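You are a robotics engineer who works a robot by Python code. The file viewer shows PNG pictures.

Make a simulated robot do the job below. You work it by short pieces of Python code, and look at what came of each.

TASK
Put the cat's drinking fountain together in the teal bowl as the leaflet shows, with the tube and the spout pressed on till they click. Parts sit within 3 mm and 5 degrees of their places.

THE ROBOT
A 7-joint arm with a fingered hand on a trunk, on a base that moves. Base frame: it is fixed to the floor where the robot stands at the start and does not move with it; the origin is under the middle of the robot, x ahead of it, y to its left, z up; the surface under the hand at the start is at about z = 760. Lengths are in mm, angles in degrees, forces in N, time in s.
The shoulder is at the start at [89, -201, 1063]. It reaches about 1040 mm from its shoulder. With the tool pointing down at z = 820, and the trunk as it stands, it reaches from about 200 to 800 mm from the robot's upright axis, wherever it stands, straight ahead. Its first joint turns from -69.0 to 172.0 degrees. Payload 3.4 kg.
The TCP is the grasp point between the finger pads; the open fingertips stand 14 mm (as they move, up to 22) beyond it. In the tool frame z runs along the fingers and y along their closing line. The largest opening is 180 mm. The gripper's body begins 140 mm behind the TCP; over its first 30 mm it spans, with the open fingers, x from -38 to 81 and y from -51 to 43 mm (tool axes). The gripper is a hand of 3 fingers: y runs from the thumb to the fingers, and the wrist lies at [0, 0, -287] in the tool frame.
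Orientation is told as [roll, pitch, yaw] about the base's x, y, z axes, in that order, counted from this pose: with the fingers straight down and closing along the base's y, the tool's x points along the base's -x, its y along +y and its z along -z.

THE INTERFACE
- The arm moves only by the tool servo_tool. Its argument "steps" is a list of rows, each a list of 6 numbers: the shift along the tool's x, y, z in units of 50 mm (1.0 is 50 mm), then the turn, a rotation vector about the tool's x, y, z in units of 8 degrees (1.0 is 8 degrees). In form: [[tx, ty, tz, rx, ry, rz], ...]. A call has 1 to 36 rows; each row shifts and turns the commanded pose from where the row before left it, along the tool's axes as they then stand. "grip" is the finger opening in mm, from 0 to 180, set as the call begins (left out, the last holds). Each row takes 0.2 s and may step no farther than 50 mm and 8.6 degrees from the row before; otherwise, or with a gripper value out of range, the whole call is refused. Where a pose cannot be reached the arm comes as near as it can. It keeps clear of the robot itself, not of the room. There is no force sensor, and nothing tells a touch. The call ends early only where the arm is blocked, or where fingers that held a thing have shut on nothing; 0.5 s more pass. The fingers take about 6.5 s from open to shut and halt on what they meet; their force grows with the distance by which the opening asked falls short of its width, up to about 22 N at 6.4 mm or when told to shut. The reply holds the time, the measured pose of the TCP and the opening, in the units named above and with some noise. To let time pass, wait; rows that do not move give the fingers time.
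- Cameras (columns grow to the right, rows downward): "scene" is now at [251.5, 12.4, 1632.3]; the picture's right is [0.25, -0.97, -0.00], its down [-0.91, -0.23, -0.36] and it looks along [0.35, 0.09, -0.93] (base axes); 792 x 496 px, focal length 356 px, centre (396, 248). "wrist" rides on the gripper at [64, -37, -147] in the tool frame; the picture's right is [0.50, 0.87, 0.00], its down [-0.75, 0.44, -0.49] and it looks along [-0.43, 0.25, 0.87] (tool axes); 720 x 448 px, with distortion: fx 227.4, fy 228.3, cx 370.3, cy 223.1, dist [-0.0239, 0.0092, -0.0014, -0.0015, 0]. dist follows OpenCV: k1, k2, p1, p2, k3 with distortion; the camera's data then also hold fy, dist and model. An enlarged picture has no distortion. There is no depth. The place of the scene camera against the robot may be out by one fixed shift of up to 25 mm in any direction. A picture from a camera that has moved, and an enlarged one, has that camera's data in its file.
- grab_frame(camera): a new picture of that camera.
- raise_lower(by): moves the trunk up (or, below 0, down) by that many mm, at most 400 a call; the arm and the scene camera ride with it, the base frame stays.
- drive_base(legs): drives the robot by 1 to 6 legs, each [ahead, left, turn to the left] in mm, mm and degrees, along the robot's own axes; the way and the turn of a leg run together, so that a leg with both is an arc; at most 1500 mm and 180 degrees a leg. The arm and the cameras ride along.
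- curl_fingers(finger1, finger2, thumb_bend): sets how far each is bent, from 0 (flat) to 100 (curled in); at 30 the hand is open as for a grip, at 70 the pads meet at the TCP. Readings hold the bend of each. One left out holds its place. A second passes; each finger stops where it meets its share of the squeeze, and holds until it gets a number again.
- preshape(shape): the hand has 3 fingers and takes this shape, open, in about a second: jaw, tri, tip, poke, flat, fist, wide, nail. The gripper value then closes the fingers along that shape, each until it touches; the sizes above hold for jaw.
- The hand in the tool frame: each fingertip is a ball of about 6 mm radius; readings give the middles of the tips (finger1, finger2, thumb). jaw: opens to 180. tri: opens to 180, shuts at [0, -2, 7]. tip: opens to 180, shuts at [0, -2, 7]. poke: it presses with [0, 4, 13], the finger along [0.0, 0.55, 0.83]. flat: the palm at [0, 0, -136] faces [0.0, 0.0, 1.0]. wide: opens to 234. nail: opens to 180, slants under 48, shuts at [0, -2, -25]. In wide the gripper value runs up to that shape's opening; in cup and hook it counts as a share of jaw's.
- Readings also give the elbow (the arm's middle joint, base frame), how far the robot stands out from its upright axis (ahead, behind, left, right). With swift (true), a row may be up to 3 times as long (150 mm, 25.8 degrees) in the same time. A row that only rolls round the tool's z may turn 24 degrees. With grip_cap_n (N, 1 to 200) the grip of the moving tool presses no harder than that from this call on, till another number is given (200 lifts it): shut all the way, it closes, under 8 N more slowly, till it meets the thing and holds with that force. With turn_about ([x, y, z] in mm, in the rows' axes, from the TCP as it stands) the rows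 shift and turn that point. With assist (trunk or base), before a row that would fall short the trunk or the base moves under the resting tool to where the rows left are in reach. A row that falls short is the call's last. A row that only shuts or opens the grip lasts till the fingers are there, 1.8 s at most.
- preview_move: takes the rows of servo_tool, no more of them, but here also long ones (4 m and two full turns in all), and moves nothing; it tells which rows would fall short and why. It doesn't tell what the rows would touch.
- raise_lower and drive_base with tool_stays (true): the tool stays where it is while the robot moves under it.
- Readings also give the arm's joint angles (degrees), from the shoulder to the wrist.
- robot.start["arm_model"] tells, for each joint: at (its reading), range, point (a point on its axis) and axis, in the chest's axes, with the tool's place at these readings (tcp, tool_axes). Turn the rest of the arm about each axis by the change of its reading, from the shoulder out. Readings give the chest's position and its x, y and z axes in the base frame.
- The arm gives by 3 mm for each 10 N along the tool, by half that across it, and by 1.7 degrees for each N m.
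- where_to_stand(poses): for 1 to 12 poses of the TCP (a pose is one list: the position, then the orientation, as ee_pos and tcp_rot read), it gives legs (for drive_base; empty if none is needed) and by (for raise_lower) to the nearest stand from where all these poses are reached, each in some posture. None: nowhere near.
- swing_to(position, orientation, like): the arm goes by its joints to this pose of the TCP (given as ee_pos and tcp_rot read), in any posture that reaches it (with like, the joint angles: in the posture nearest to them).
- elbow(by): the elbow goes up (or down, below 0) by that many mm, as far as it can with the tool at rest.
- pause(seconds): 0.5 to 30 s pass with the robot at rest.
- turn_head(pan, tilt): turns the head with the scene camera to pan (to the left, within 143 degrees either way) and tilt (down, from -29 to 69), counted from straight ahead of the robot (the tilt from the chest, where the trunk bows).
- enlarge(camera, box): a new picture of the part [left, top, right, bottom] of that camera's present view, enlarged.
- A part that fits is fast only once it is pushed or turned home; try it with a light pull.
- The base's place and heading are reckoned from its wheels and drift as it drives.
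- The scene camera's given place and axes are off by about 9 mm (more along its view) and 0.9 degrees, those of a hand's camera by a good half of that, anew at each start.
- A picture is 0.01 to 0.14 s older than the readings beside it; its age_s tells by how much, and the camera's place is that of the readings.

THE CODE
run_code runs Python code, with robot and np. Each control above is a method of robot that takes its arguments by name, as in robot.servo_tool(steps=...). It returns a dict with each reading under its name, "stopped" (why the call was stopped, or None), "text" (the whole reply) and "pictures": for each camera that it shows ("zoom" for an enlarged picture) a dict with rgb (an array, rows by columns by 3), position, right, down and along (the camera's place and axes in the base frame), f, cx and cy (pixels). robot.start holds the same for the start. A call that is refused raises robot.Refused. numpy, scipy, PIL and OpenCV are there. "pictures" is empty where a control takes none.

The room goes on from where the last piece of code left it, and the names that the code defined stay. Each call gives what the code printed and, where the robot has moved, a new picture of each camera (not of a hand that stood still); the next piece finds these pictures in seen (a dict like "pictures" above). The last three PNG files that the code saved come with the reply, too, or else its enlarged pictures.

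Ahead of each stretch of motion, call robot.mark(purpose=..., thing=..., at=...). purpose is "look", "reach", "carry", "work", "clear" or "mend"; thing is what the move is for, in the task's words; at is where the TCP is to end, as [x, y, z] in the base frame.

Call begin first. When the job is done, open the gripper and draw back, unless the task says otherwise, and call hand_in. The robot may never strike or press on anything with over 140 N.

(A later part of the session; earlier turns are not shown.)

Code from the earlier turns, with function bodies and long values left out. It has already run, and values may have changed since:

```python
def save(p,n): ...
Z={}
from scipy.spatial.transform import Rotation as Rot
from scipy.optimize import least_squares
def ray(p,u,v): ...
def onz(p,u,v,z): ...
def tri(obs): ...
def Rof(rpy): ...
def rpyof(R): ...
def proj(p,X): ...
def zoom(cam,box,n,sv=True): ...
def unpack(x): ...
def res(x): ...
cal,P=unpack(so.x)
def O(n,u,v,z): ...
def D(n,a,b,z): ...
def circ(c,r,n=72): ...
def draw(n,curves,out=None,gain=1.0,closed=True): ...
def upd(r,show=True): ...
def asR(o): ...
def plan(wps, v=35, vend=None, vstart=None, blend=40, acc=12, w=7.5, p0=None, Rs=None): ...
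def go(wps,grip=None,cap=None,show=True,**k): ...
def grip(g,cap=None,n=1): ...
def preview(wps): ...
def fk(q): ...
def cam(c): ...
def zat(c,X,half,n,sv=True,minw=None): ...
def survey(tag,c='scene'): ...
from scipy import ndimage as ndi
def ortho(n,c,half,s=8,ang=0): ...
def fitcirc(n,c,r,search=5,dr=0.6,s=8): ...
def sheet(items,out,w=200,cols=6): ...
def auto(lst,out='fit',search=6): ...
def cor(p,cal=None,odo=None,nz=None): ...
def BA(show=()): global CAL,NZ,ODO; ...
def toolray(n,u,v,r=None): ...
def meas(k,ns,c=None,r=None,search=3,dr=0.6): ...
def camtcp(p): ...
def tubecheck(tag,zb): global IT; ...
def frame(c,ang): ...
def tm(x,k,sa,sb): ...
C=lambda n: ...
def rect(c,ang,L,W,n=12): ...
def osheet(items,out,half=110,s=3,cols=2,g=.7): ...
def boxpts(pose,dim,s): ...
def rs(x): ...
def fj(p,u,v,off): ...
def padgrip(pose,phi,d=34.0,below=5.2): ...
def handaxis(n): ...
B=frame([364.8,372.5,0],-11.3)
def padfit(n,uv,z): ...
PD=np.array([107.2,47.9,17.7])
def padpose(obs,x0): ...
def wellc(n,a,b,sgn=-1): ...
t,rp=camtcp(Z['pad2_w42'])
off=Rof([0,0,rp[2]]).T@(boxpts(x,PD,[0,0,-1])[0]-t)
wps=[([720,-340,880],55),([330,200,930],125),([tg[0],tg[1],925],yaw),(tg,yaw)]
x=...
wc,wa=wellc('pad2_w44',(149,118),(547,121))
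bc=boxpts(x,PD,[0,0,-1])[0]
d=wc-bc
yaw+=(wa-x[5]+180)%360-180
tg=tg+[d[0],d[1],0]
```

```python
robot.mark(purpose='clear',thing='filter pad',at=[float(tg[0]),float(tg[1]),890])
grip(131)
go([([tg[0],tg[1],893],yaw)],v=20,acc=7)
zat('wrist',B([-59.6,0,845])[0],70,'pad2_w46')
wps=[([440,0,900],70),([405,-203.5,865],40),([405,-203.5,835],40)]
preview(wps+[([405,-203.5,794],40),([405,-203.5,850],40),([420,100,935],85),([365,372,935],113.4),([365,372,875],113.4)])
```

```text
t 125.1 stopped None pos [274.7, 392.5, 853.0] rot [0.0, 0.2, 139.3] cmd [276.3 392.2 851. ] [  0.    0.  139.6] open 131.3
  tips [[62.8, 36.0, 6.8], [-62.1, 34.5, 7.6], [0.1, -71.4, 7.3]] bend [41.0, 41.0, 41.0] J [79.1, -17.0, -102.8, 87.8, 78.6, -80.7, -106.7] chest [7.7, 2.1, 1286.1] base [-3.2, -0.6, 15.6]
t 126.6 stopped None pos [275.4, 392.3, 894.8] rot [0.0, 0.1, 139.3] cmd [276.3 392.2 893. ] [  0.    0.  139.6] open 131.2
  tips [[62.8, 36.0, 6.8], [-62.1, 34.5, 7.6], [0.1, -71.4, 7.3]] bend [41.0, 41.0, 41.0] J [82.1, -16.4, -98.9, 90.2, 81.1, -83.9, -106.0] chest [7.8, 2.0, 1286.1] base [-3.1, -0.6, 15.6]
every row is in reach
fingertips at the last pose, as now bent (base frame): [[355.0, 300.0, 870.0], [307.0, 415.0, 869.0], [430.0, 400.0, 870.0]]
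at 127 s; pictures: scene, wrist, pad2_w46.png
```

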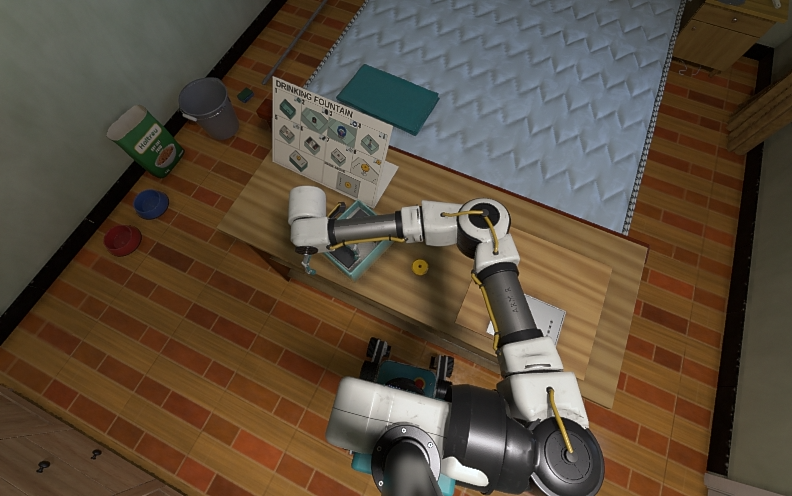

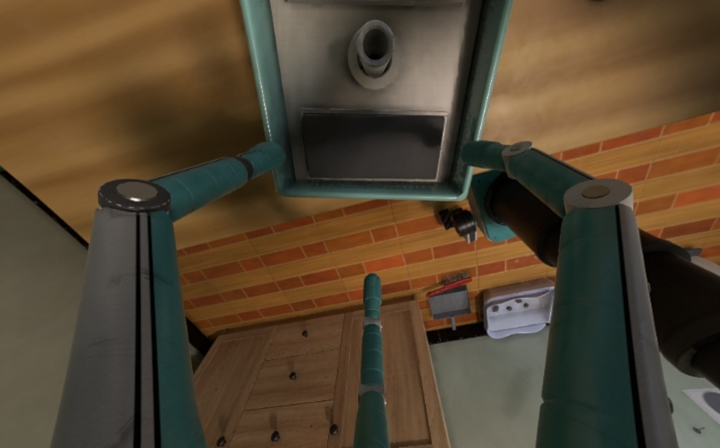

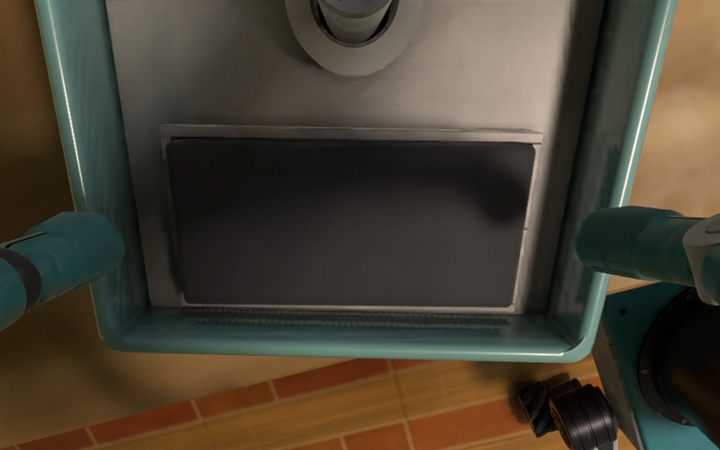

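```python
robot.mark(purpose='reach',thing='lid',at=[405,-203.5,794])
go([([278,350,935],135)]+wps,grip=52,v=42,acc=9,blend=35)
zat('wrist',P['lidhub'],45,'lhub_w47');zat('wrist',P['lidhub'],140,'lid_w47',False);Z['full_w47']=cam('wrist');zat('scene',[365,373,840],115,'tray_s47')
IT=[];h=meas('lidhub',['lhub_w47'],r=18.2,search=4);t,R=handaxis('lhub_w47');print(t,h-t)
TS=meas('tubetop',['tray_s47'],c=[364,373,895.3],r=6.2)
osheet([('full_w47',[h[0],h[1],784.5],94.9,[(99,79)]),('tray_s47',[363.6,372.5,849],-11.3,[(35.6,83.5,-53.6,53.6),(-83.5,-35.6,-53.6,53.6)])],'o')
```

```text
t 132.3 stopped None pos [403.6, -204.7, 837.6] rot [-0.1, 0.0, 39.9] cmd [ 405.  -203.5  835. ] [ 0.  0. 40.] open 52.4
  tips [[27.0, 16.7, 7.2], [-26.7, 15.3, 7.0], [-0.5, -33.0, 7.3]] bend [59.0, 59.0, 58.0] J [34.7, 78.1, -65.1, 142.2, 58.9, -80.3, -49.8] chest [8.8, -4.6, 1285.8] base [-3.1, -0.6, 15.6]
  lidhub lhub_w47 [ 403.4 -206.   794.4] 17.8
[ 404.3 -205.6  837.1] [ -0.9  -0.4 -42.7]
  tubetop tray_s47 [361.4 372.2 895.3] 6.25
at 132 s; pictures: scene, wrist, lhub_w47.png, tray_s47.png, o.png
```

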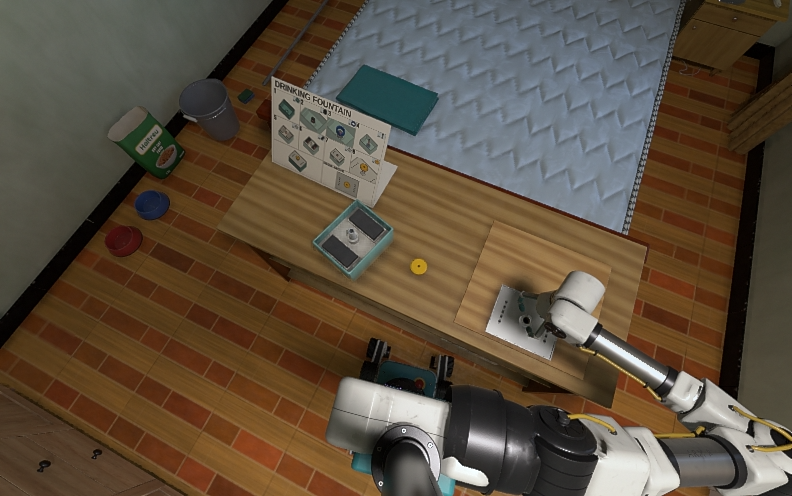

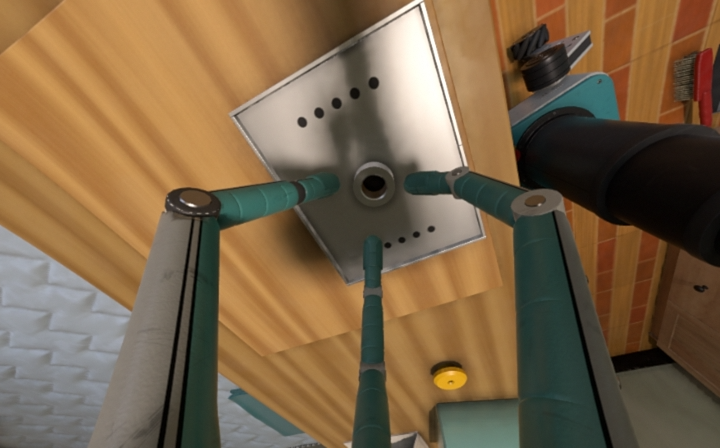

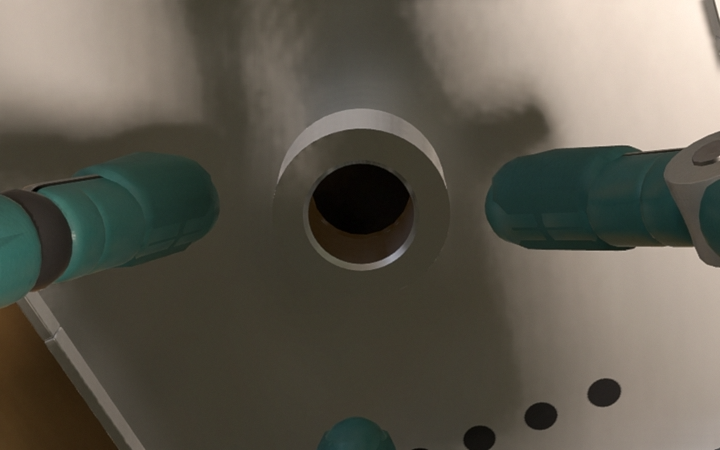

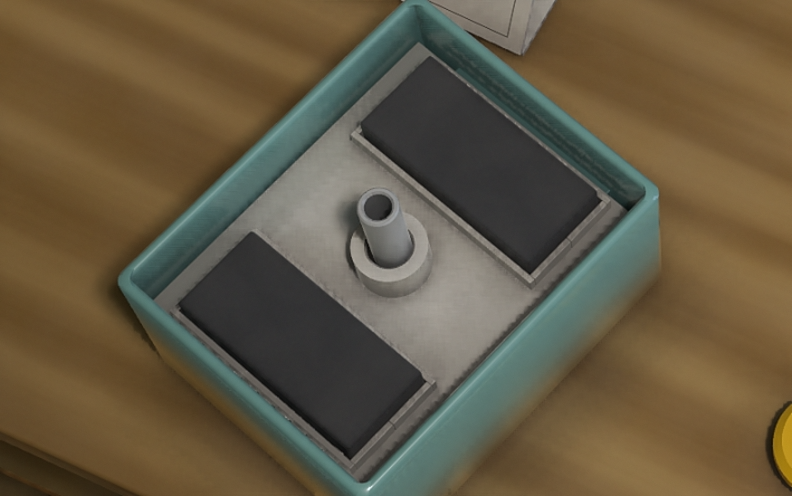

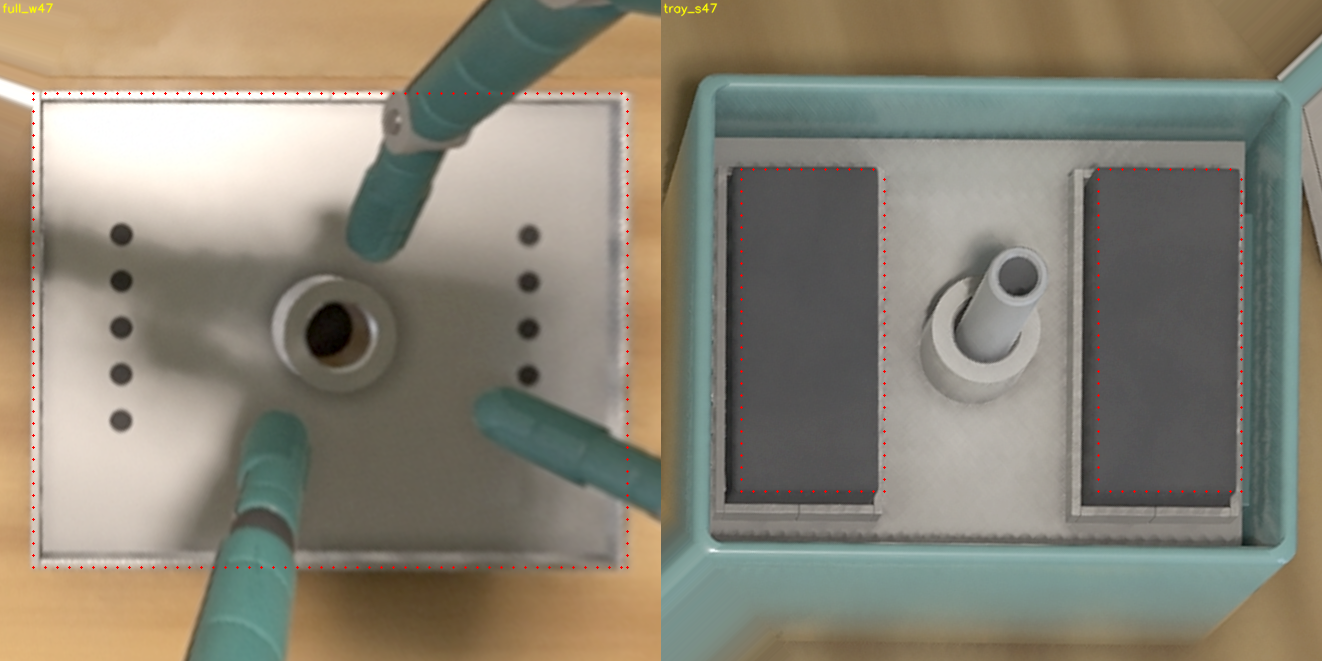

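```python
go([([404.2,-203.8,793.3],40)],grip=47,v=13,acc=4)
grip(0,cap=16)
zat('wrist',P['lidhub'],45,'lhub_w48');Z['full_w48']=cam('wrist');print(*camtcp(Z['lhub_w48']))
IT=[];h=meas('lidhub',['lhub_w48'],r=17.8,search=4)
for n in('lid_w12','lid_w27'): draw(n,[],gain=1.2)
```

```text
t 133.9 stopped None pos [402.2, -202.8, 795.6] rot [-0.1, 0.0, 39.9] cmd [ 404.2 -203.8  793.3] [ 0.  0. 40.] open 46.3
  tips [[26.5, 15.7, 8.3], [-25.9, 15.8, 7.3], [-0.7, -29.9, 6.6]] bend [60.0, 60.0, 60.0] J [31.2, 75.6, -67.7, 138.4, 53.1, -77.2, -49.9] chest [8.8, -4.5, 1285.8] base [-3.2, -0.6, 15.6]
t 135.1 stopped None pos [402.6, -203.8, 795.6] rot [-0.1, 0.0, 39.9] cmd [ 404.2 -203.8  793.3] [ 0.  0. 40.] open 32.0
  tips [[17.2, 10.3, 6.2], [-19.3, 10.6, 7.1], [0.5, -21.2, 6.2]] bend [63.0, 63.0, 63.0] J [31.1, 75.6, -67.7, 138.3, 53.1, -77.2, -49.9] chest [8.9, -4.6, 1285.7] base [-3.2, -0.6, 15.6]
[ 402.4 -203.8  795.3] [-0.2  0.1 39.9]
  lidhub lhub_w48 [ 403.6 -205.   794.4] 17.75
at 135 s; pictures: scene, wrist, lhub_w48.png, lid_w12_d.png, lid_w27_d.png
```

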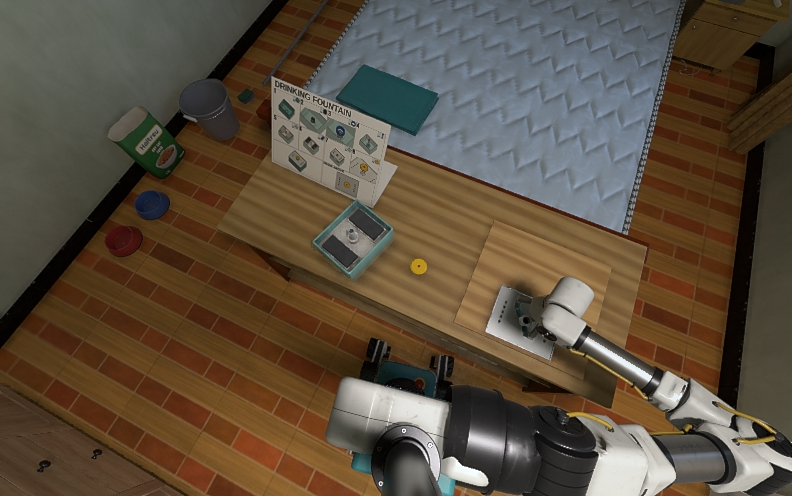

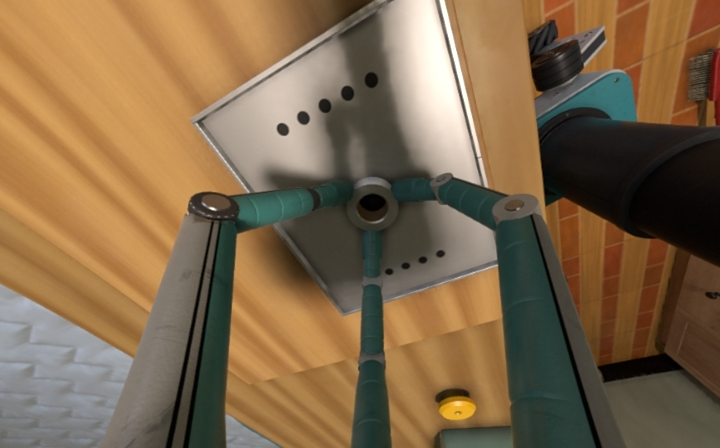

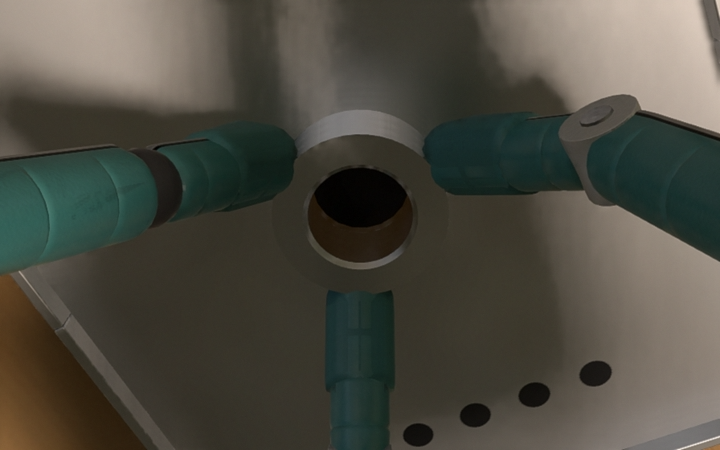

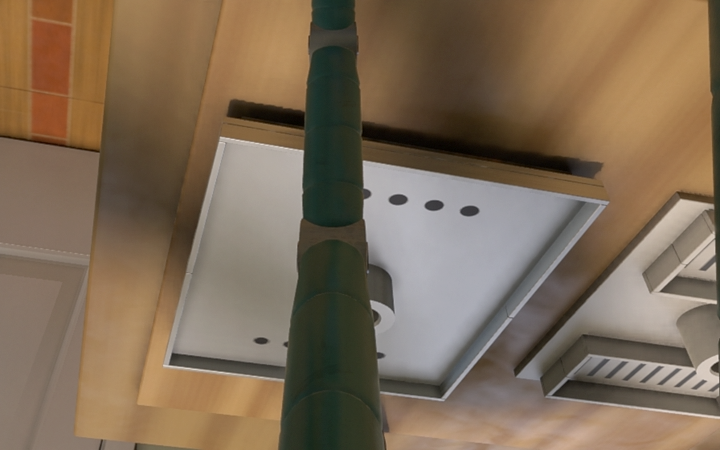

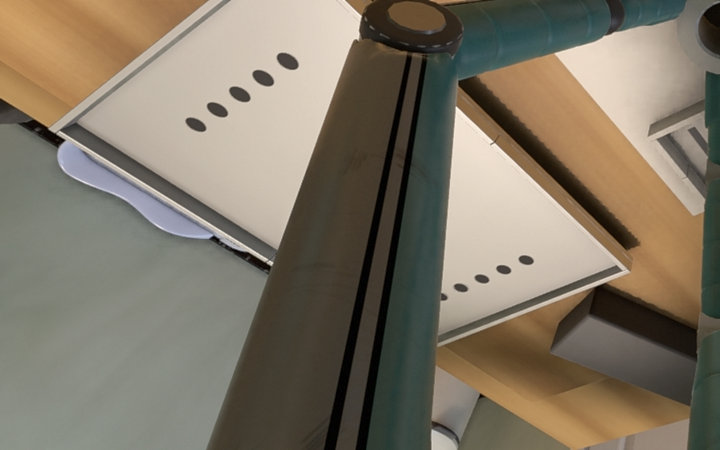

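```python
zat('wrist',P['spout']-[0,0,8],30,'spout_w48')
robot.mark(purpose='carry',thing='lid',at=[364.6,371.7,879])
go([([404.2,-203.8,850],40),([420,100,936],85),([364.6,371.7,936],113.4)],v=30,acc=5,blend=40)
zat('wrist',[365,373,936],45,'lhub_w49',False);zat('scene',[365,373,900],125,'lid_s49');Z['full_w49']=cam('wrist')
IT=[];print(*camtcp(Z['lhub_w49']));h=meas('hub',['lhub_w49','lid_s49'],c=[365,373,936],r=17.8,search=4)
osheet([(n,[h[0],h[1],h[2]-10],-11.7,[(99,79)]) for n in('full_w49','lid_s49')],'o')
```

```text
t 141.4 stopped None pos [361.5, 371.4, 937.4] rot [-0.1, -0.1, 113.4] cmd [364.6 371.7 936. ] [  0.    0.  113.4] open 32.1
  tips [[18.1, 11.1, 7.3], [-17.2, 10.9, 7.1], [0.5, -21.2, 6.2]] bend [64.0, 63.0, 63.0] J [77.8, -9.8, -86.6, 88.0, 76.5, -95.1, -91.0] chest [8.4, 1.6, 1287.3] base [-3.1, -0.6, 15.6]
[363.2 371.4 938.9] [ -0.1  -0.1 113.6]
  hub lhub_w49 [363.5 372.9 936. ] 18.0
  hub lid_s49 [362.1 376.4 936. ] 16.9
hub => [362.5 375.1 934.5] [1.7, 1.7]
at 141 s; pictures: scene, wrist, spout_w48.png, lid_s49.png, o.png
```

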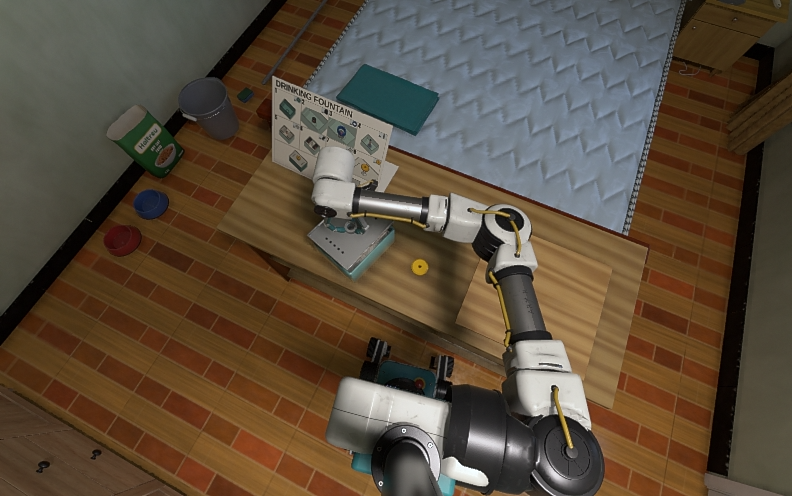

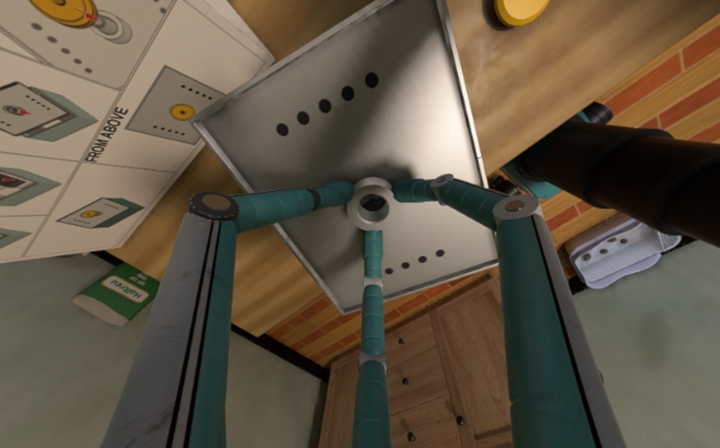

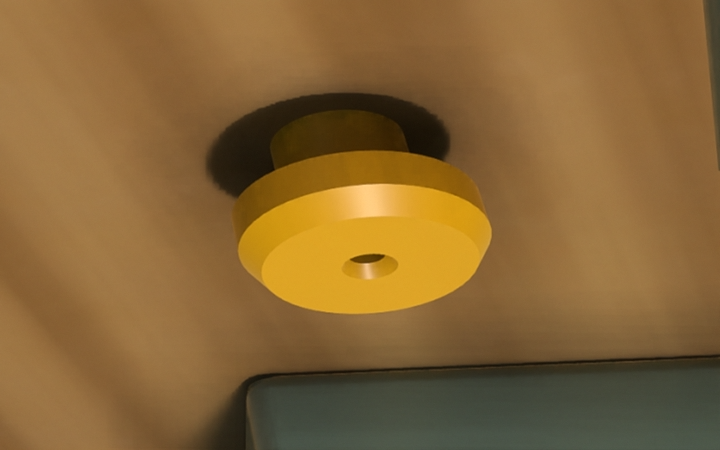

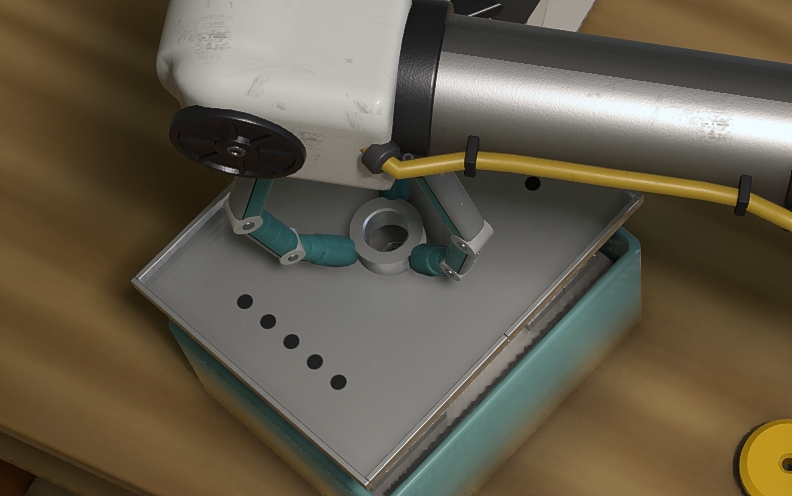

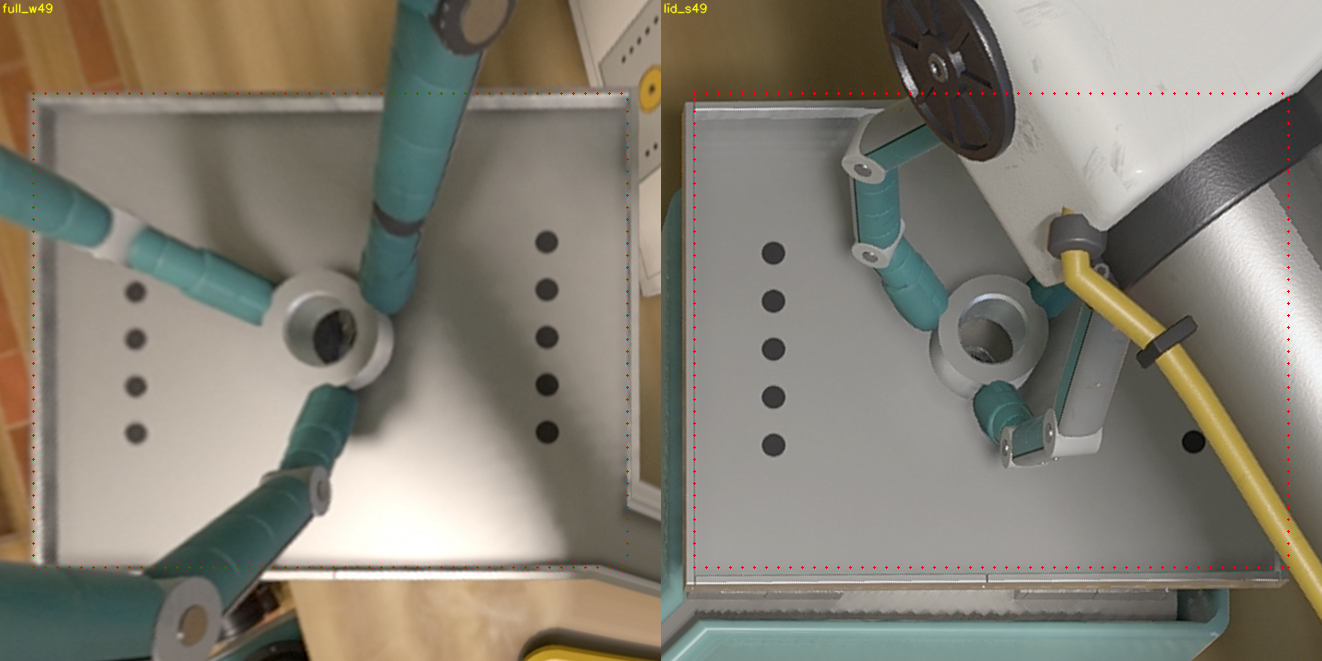

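```python
zat('scene',P['spout'],40,'spout_s49',False);zat('wrist',P['spout'],40,'spout_w49',False);zat('scene',[365,373,925],40,'lhub_s49',False)
IT=[]
for n in('spout_s6','spout_s49','spout_w49','spout_w48','full_w24','full_w30'):
    if n in Z: meas('spout',[n],r=23,search=5)
meas('hubin',['lhub_s49'],c=[361,372,937.5],r=12.6,search=4,dr=1);meas('hubin',['lhub_w49'],c=[364,372,938],r=12.6,search=4,dr=1)
sheet(IT,'fit',w=250,cols=4)
print(O('lid_s49',291.5,341.5,923.5),O('lid_s49',338.5,382,923.5),O('lid_s49',533,183.5,923.5),O('lid_s49',245,301.5,923.5),(O('lid_s49',533,183.5,923.5)+O('lid_s49',245,301.5,923.5))/2)
osheet([(n,[363,372.5,861],-11.7,[(99,79)]) for n in('tray_s47','lid_s49')],'o')
```

```text
spout spout_s6 [400.3 157.9 784.4] 22.95
  spout spout_s49 [398.8 158.4 784.4] 22.95
  spout spout_w48 [400.2 155.4 784.4] 22.9
  spout full_w24 [399.1 158.7 784.4] 23.1
  spout full_w30 [400.4 158.3 784.4] 23.3
  hubin lhub_s49 [359.1 370.9 937.5] 11.65
  hubin lhub_w49 [363.9 372.1 938. ] 11.3
[290.4 383.7 923.5] [283.9 352.4 923.5] [421.4 324.8 923.5] [296.8 415.1 923.5] [359.1 370.  923.5]
at 141 s; pictures: fit.png, o.png
```

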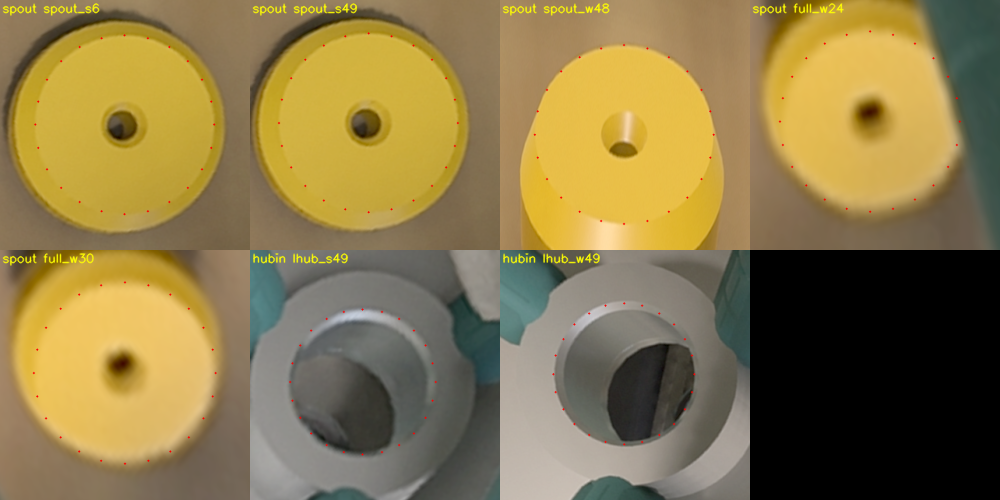

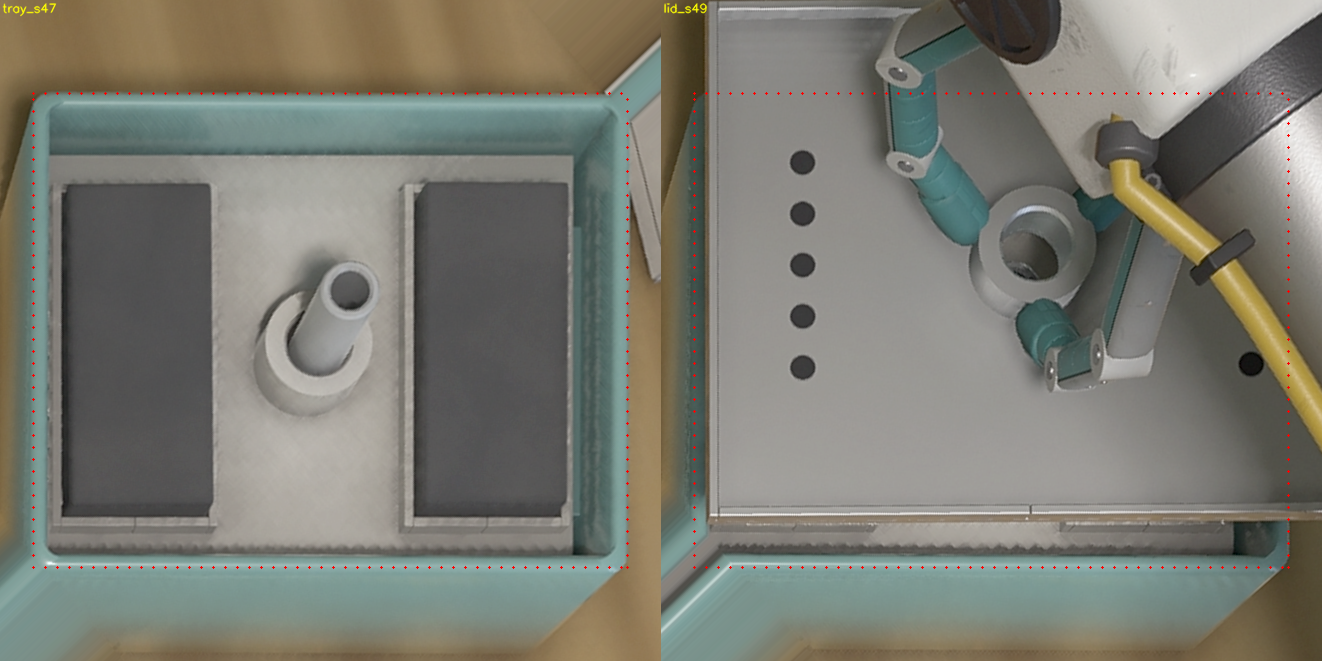

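```python
go([([366.9,372.7,926],113.0),([366.9,372.7,889],113.0)],v=7,acc=3,blend=3)
zat('wrist',[365,373,890],45,'lhub_w50');zat('scene',[365,373,865],125,'lid_s50',False);Z['full_w50']=cam('wrist')
IT=[];print(*camtcp(Z['lhub_w50']));h=meas('hub',['lhub_w50'],c=[365,373,889.5],r=17.8,search=4);meas('tubetop',['lhub_w50','lid_s50'],c=[364,373,895.3],r=6.2,search=4)
osheet([(n,[363,372,880],-11.8,[(99,79)]) for n in('full_w50','lid_s50')]+[(n,[363,372,861],-11.8,[(99,79)]) for n in('full_w50','lid_s50')],'o')
```

```text
t 143.8 stopped None pos [364.1, 371.6, 890.3] rot [0.0, -0.1, 113.0] cmd [366.9 372.7 889. ] [  0.   0. 113.] open 31.8
  tips [[17.3, 9.7, 7.4], [-17.2, 10.9, 7.1], [-0.2, -22.0, 7.1]] bend [64.0, 64.0, 63.0] J [74.3, -10.0, -90.0, 85.4, 73.2, -91.4, -92.1] chest [8.4, 1.7, 1287.3] base [-3.1, -0.6, 15.6]
[365.4 372.5 890.1] [  0.1  -0.1 112.9]
  hub lhub_w50 [367.4 373.9 889.5] 17.8
  tubetop lhub_w50 [367.5 373.4 895.3] 6.2
  tubetop lid_s50 [361.9 372.2 895.3] 6.3
tubetop => [364.4 375.4 887.4] [0.5, 0.5]
at 144 s; pictures: scene, wrist, lhub_w50.png, o.png
```

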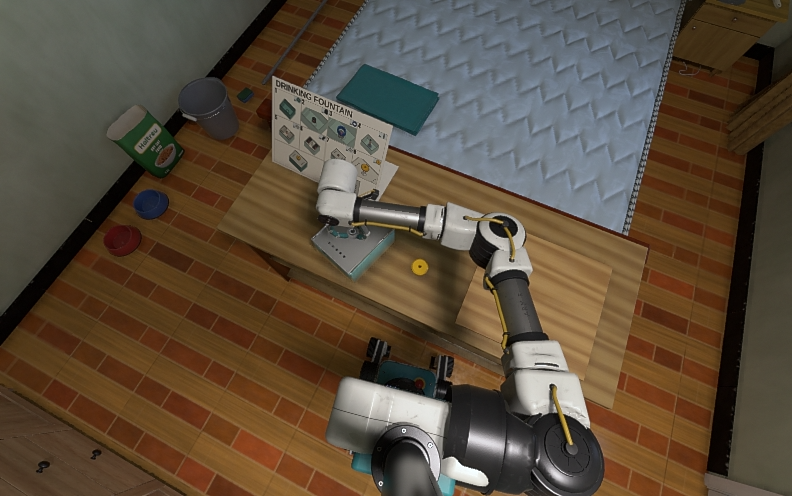

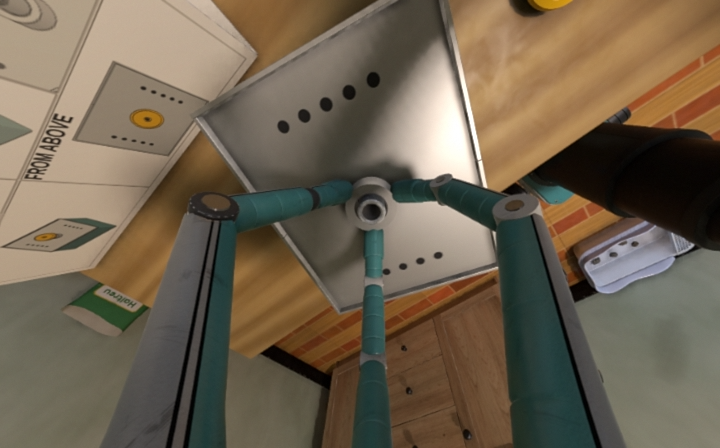

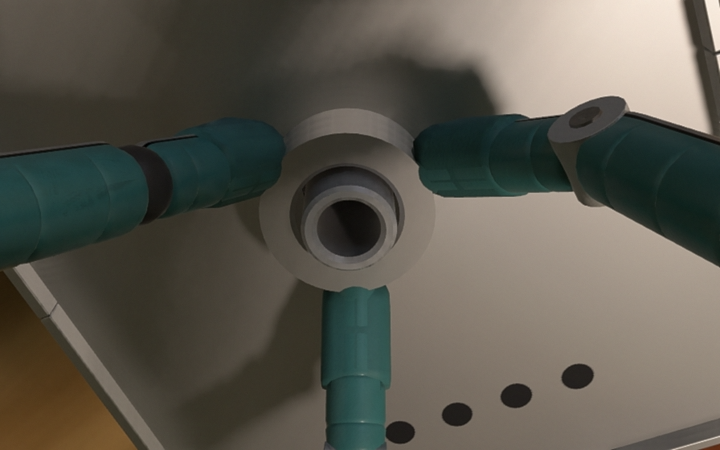

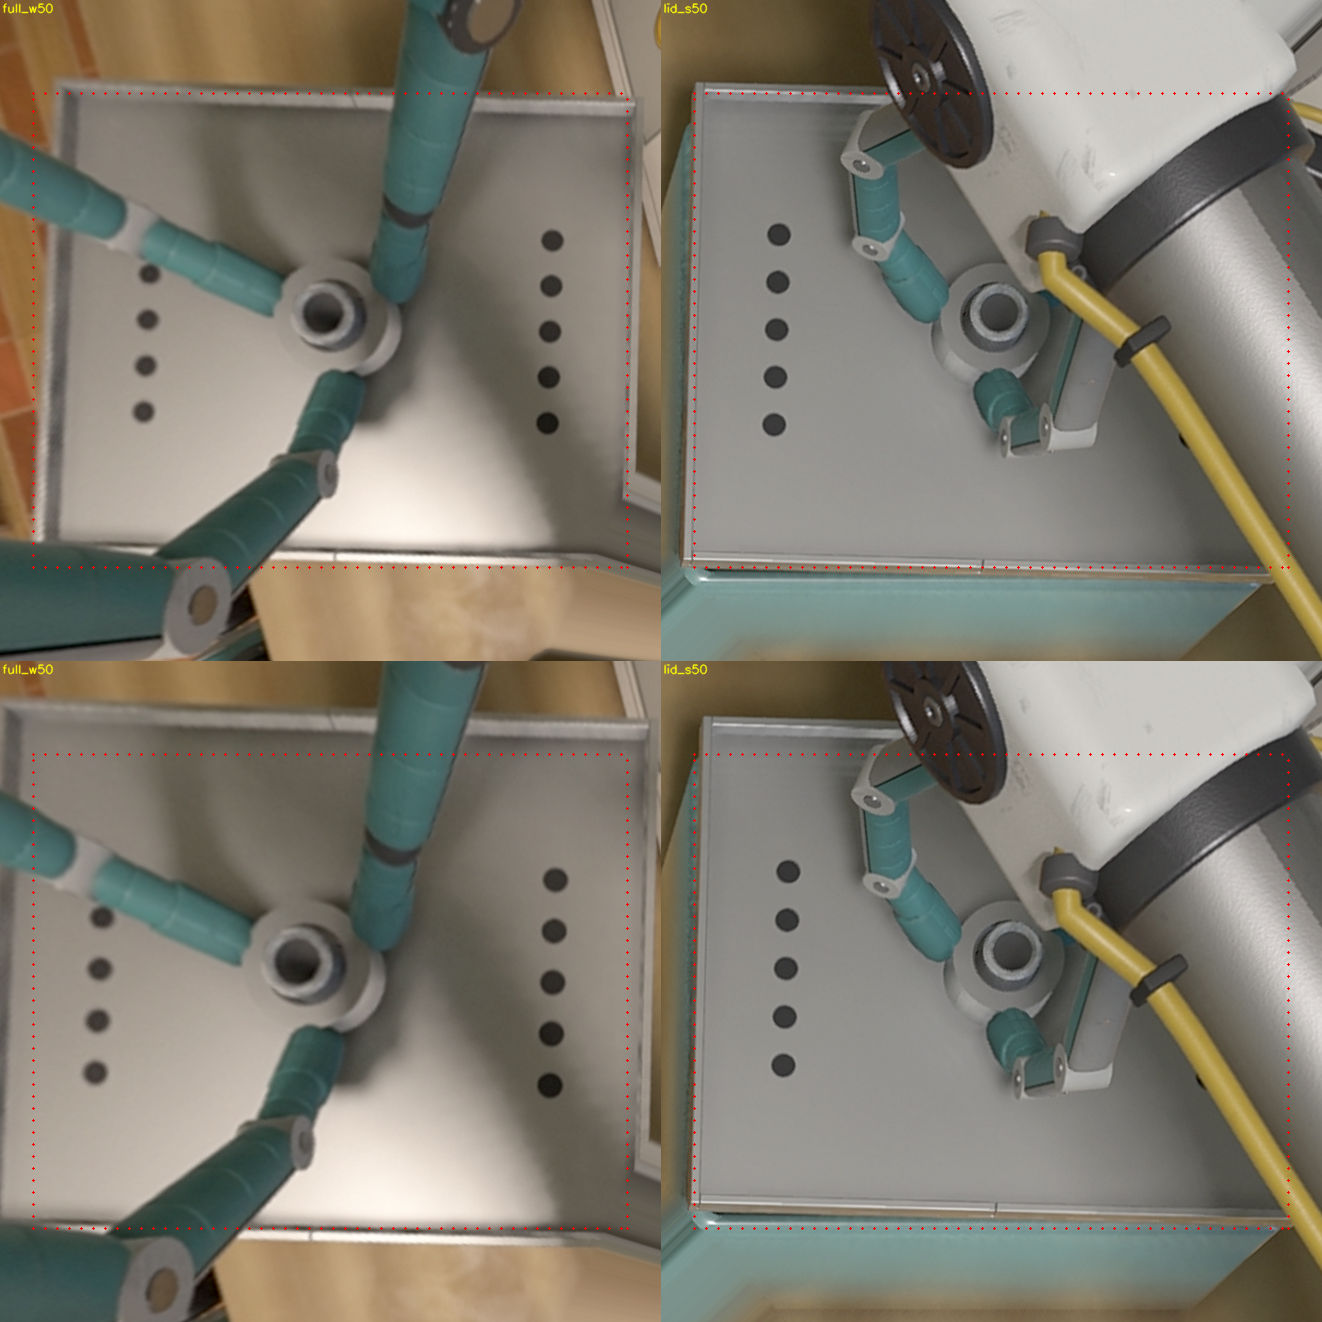

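```python
go([([367.1,372.4,886],114.5)],v=1,acc=1,w=.5)
zat('scene',[365,373,865],125,'lid_s51',False);Z['full_w51']=cam('wrist')
osheet([(n,[363,372,877],-11.8,[(99,79)]) for n in('full_w51','lid_s51')],'o')
```

```text
t 145.0 stopped None pos [364.9, 372.3, 887.8] rot [0.0, 0.2, 114.3] cmd [367.1 372.4 886. ] [  0.    0.  114.5] open 31.8
  tips [[17.0, 10.2, 6.5], [-17.2, 10.9, 7.1], [-0.2, -22.0, 7.1]] bend [64.0, 64.0, 63.0] J [74.2, -10.2, -90.4, 84.7, 73.2, -91.3, -93.8] chest [8.2, 1.6, 1287.3] base [-3.1, -0.6, 15.6]
at 145 s; pictures: scene, wrist, o.png
```

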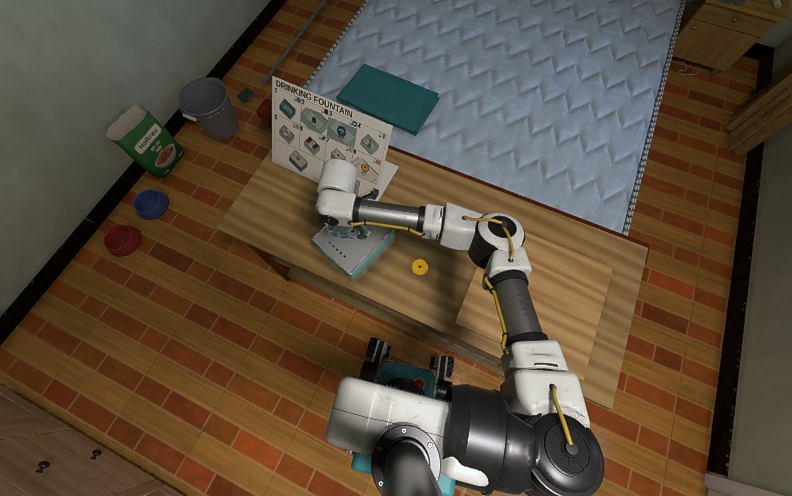

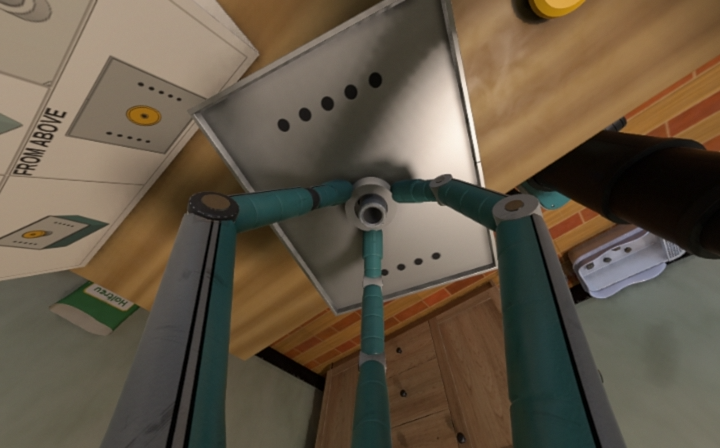

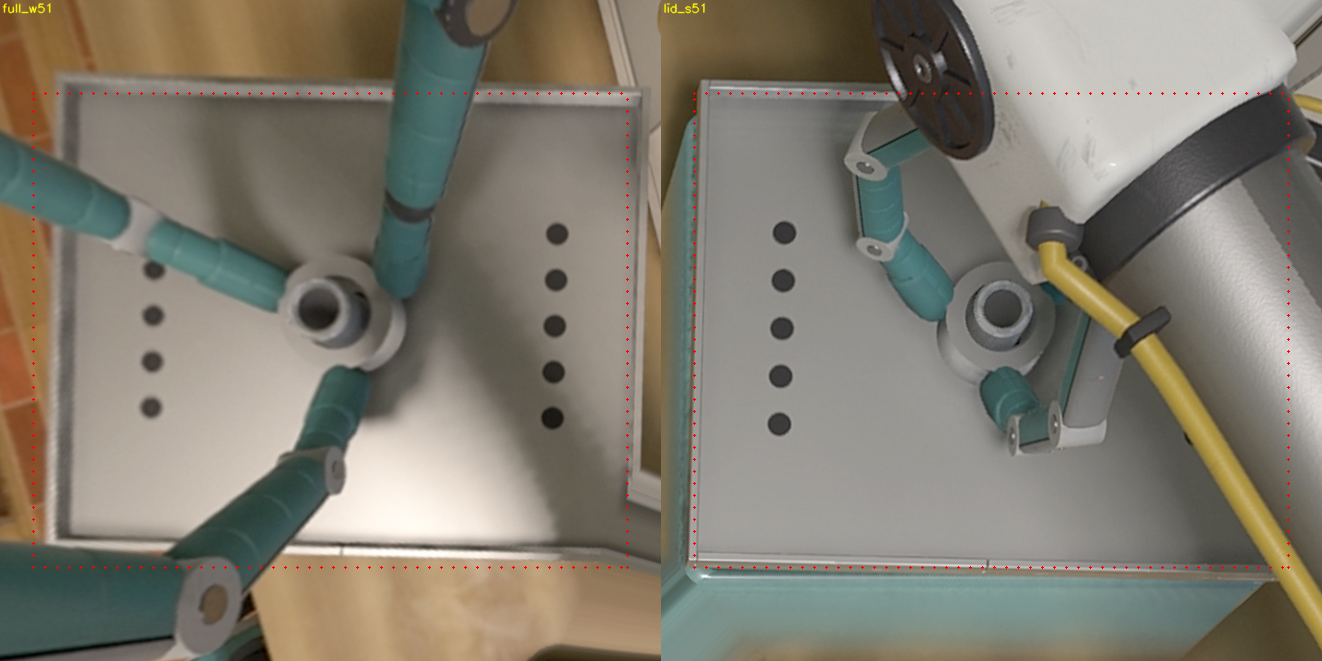

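```python
zat('wrist',[365,373,877],120,'lid_w51',False);zat('wrist',[365,373,887],45,'lhub_w51',False)
HL=[(sa*69.9,sb*15.95,0) for sa in(-1,1) for sb in(-2,-1,0,1,2)]
def holes(n,c,ang,show=True):
    # dark dots -> image points
    half=100;s=4;im=ortho(n,c,half,s,ang).astype(float).mean(2);out=[];p=cor(Z[n])
    for a,b,_ in HL:
        u,v=int((half+a)*s),int((half-b)*s);w=im[v-44:v+44,u-44:u+44];thr=(np.percentile(w,3)+np.median(w))/2
        lab,k=ndi.label(w<thr);best=None
        for i in range(1,k+1):
            yy,xx=np.nonzero(lab==i)
            if 560<len(xx)<950 and abs(np.ptp(xx)-np.ptp(yy))<4 and np.ptp(xx)<36:
                dd=np.hypot(xx.mean()-44,yy.mean()-44)
                if dd<30 and(best is None or dd<best[0]): best=(dd,xx.mean()+u-44,yy.mean()+v-44)
        if best: out.append(((a,b,0),proj(p,frame(c,ang)([best[1]/s-half,half-best[2]/s,0]))[0]))
    return out
def lidpose(n,c,ang,free=True):
    o=holes(n,c,ang);p=cor(Z[n]);L=np.array([a for a,_ in o]);U=np.array([u for _,u in o])
    def rs(x): return np.r_[(proj(p,x[:3]+L@Rot.from_euler('xyz',x[3:],degrees=True).as_matrix().T)-U).ravel(),(0 if free else 100)*np.r_[x[2]-c[2],x[3:5]]]
    so=least_squares(rs,np.r_[c,0,0,ang])
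    with np.printoptions(precision=2): print(n,len(o),so.x,np.abs(so.fun).max())
    return so.x
lidpose('full_w48',[403.6,-205,780],94.9);print(camtcp(Z['full_w48'])[0])
lidpose('full_w49',[364,373,923],-11.6);print(camtcp(Z['full_w49'])[0])
lidpose('full_w50',[367,374,875],-13.3);print(camtcp(Z['full_w50'])[0])
lidpose('full_w51',[368,375,872],-13.3);lidpose('lid_w51',[368,375,872],-13.3);print(camtcp(Z['full_w51'])[0])
lidpose('lid_s50',[363,372,875],-13.3,False);lidpose('lid_s51',[363,372,872.5],-13.3,False)
IT=[];meas('hub',['lhub_w51'],c=[368,375,887],r=17.8,search=4);meas('tubetop',['lhub_w51','lid_s51'],c=[365,373,895.3],r=6.2,search=5)
```

```text
full_w48 8 [ 403.75 -204.74  778.5     0.38    0.26   94.86] 0.14432302140625097
[ 402.4 -203.8  795.3]
full_w49 9 [364.32 372.42 922.28   0.18  -0.82 -11.57] 0.15203426872591308
[363.2 371.4 938.9]
full_w50 10 [367.08 374.09 873.78  -4.25  -1.09 -13.65] 1.7767855093069898
[365.4 372.5 890.1]
full_w51 9 [368.96 375.16 870.58   0.37  -0.23 -13.32] 0.10344732326768735
lid_w51 9 [368.88 375.14 870.62   0.3   -0.2  -13.29] 0.1091256714733504
[367.  373.3 887.1]
lid_s50 5 [362.19 372.57 875.    -0.    -0.   -13.28] 0.1487577323300684
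lid_s51 5 [363.88 372.38 872.5    0.     0.   -13.32] 0.23938272776348413
  hub lhub_w51 [369.3 374.7 887. ] 17.75
  tubetop lhub_w51 [367.9 374.3 895.3] 6.2
  tubetop lid_s51 [362.4 372.1 895.3] 6.25
tubetop => [364.9 375.7 887.7] [0.9, 0.9]
at 145 s; pictures: 496_zoom.png, 498_zoom.png
```

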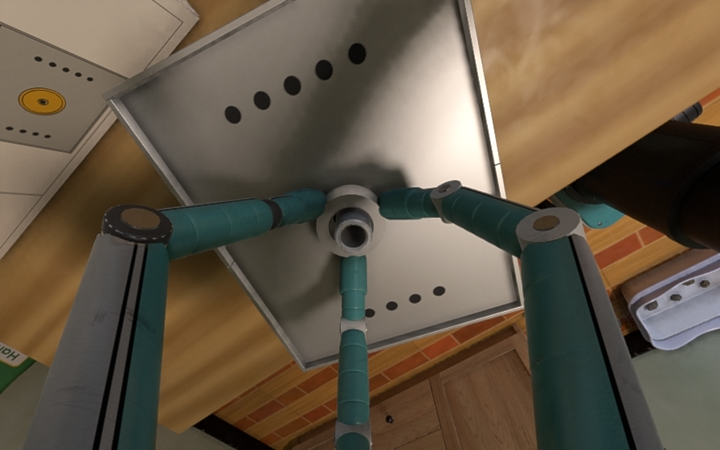

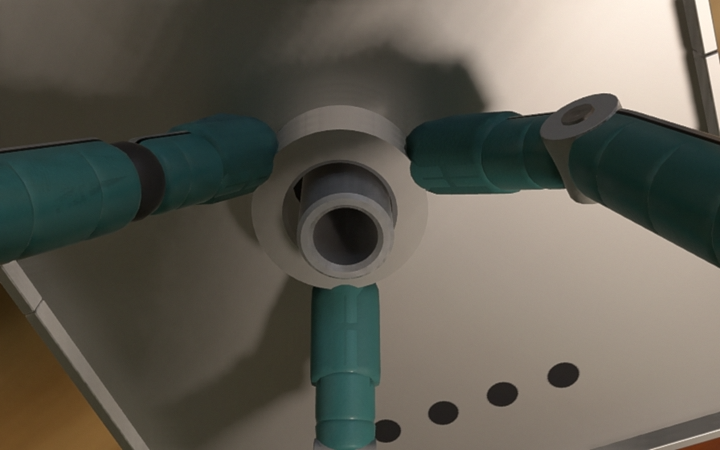

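```python
go([([366.0,372.1,887],116.0)],v=1,acc=1,w=.5)
def lidcheck(tag,z):
    global IT
    zat('scene',[365,373,865],125,'lid_s'+tag,False);zat('wrist',[365,373,z+5],120,'lid_w'+tag,False);zat('wrist',[365,373,887],45,'lhub_w'+tag,False)
    x=lidpose('lid_w'+tag,[367,374,z],-12.3);print(camtcp(Z['lid_w'+tag])[0]);lidpose('lid_s'+tag,[363,372,z],-12.3,False)
    IT=[];meas('hub',['lhub_w'+tag],c=[367,374,x[2]+16],r=17.8,search=4);meas('tubetop',['lhub_w'+tag,'lid_s'+tag],c=[365,373,895.3],r=6.2,search=5)
lidcheck('52',871.5)
```

```text
t 146.6 stopped None pos [363.9, 372.4, 888.2] rot [0.1, 0.0, 115.8] cmd [366.  372.1 887. ] [  0.   0. 116.] open 31.8
  tips [[17.0, 10.2, 6.5], [-17.1, 10.7, 6.2], [-0.2, -22.0, 7.1]] bend [64.0, 64.0, 62.0] J [74.4, -10.0, -90.3, 85.2, 73.4, -91.3, -95.0] chest [8.4, 1.6, 1287.3] base [-3.2, -0.6, 15.6]
lid_w52 9 [366.75 374.31 872.02  -1.36   0.01 -11.58] 0.08342992910900193
[364.9 372.6 888.7]
lid_s52 5 [362.56 372.89 871.5   -0.    -0.   -11.29] 0.20887879368819995
  hub lhub_w52 [367.1 374.3 888. ] 17.75
  tubetop lhub_w52 [367.8 374.2 895.3] 6.2
  tubetop lid_s52 [362.4 372.2 895.3] 6.25
tubetop => [364.8 375.6 887.8] [0.8, 0.8]
at 147 s; pictures: scene, wrist, 501_zoom.png, 503_zoom.png, 505_zoom.png
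```

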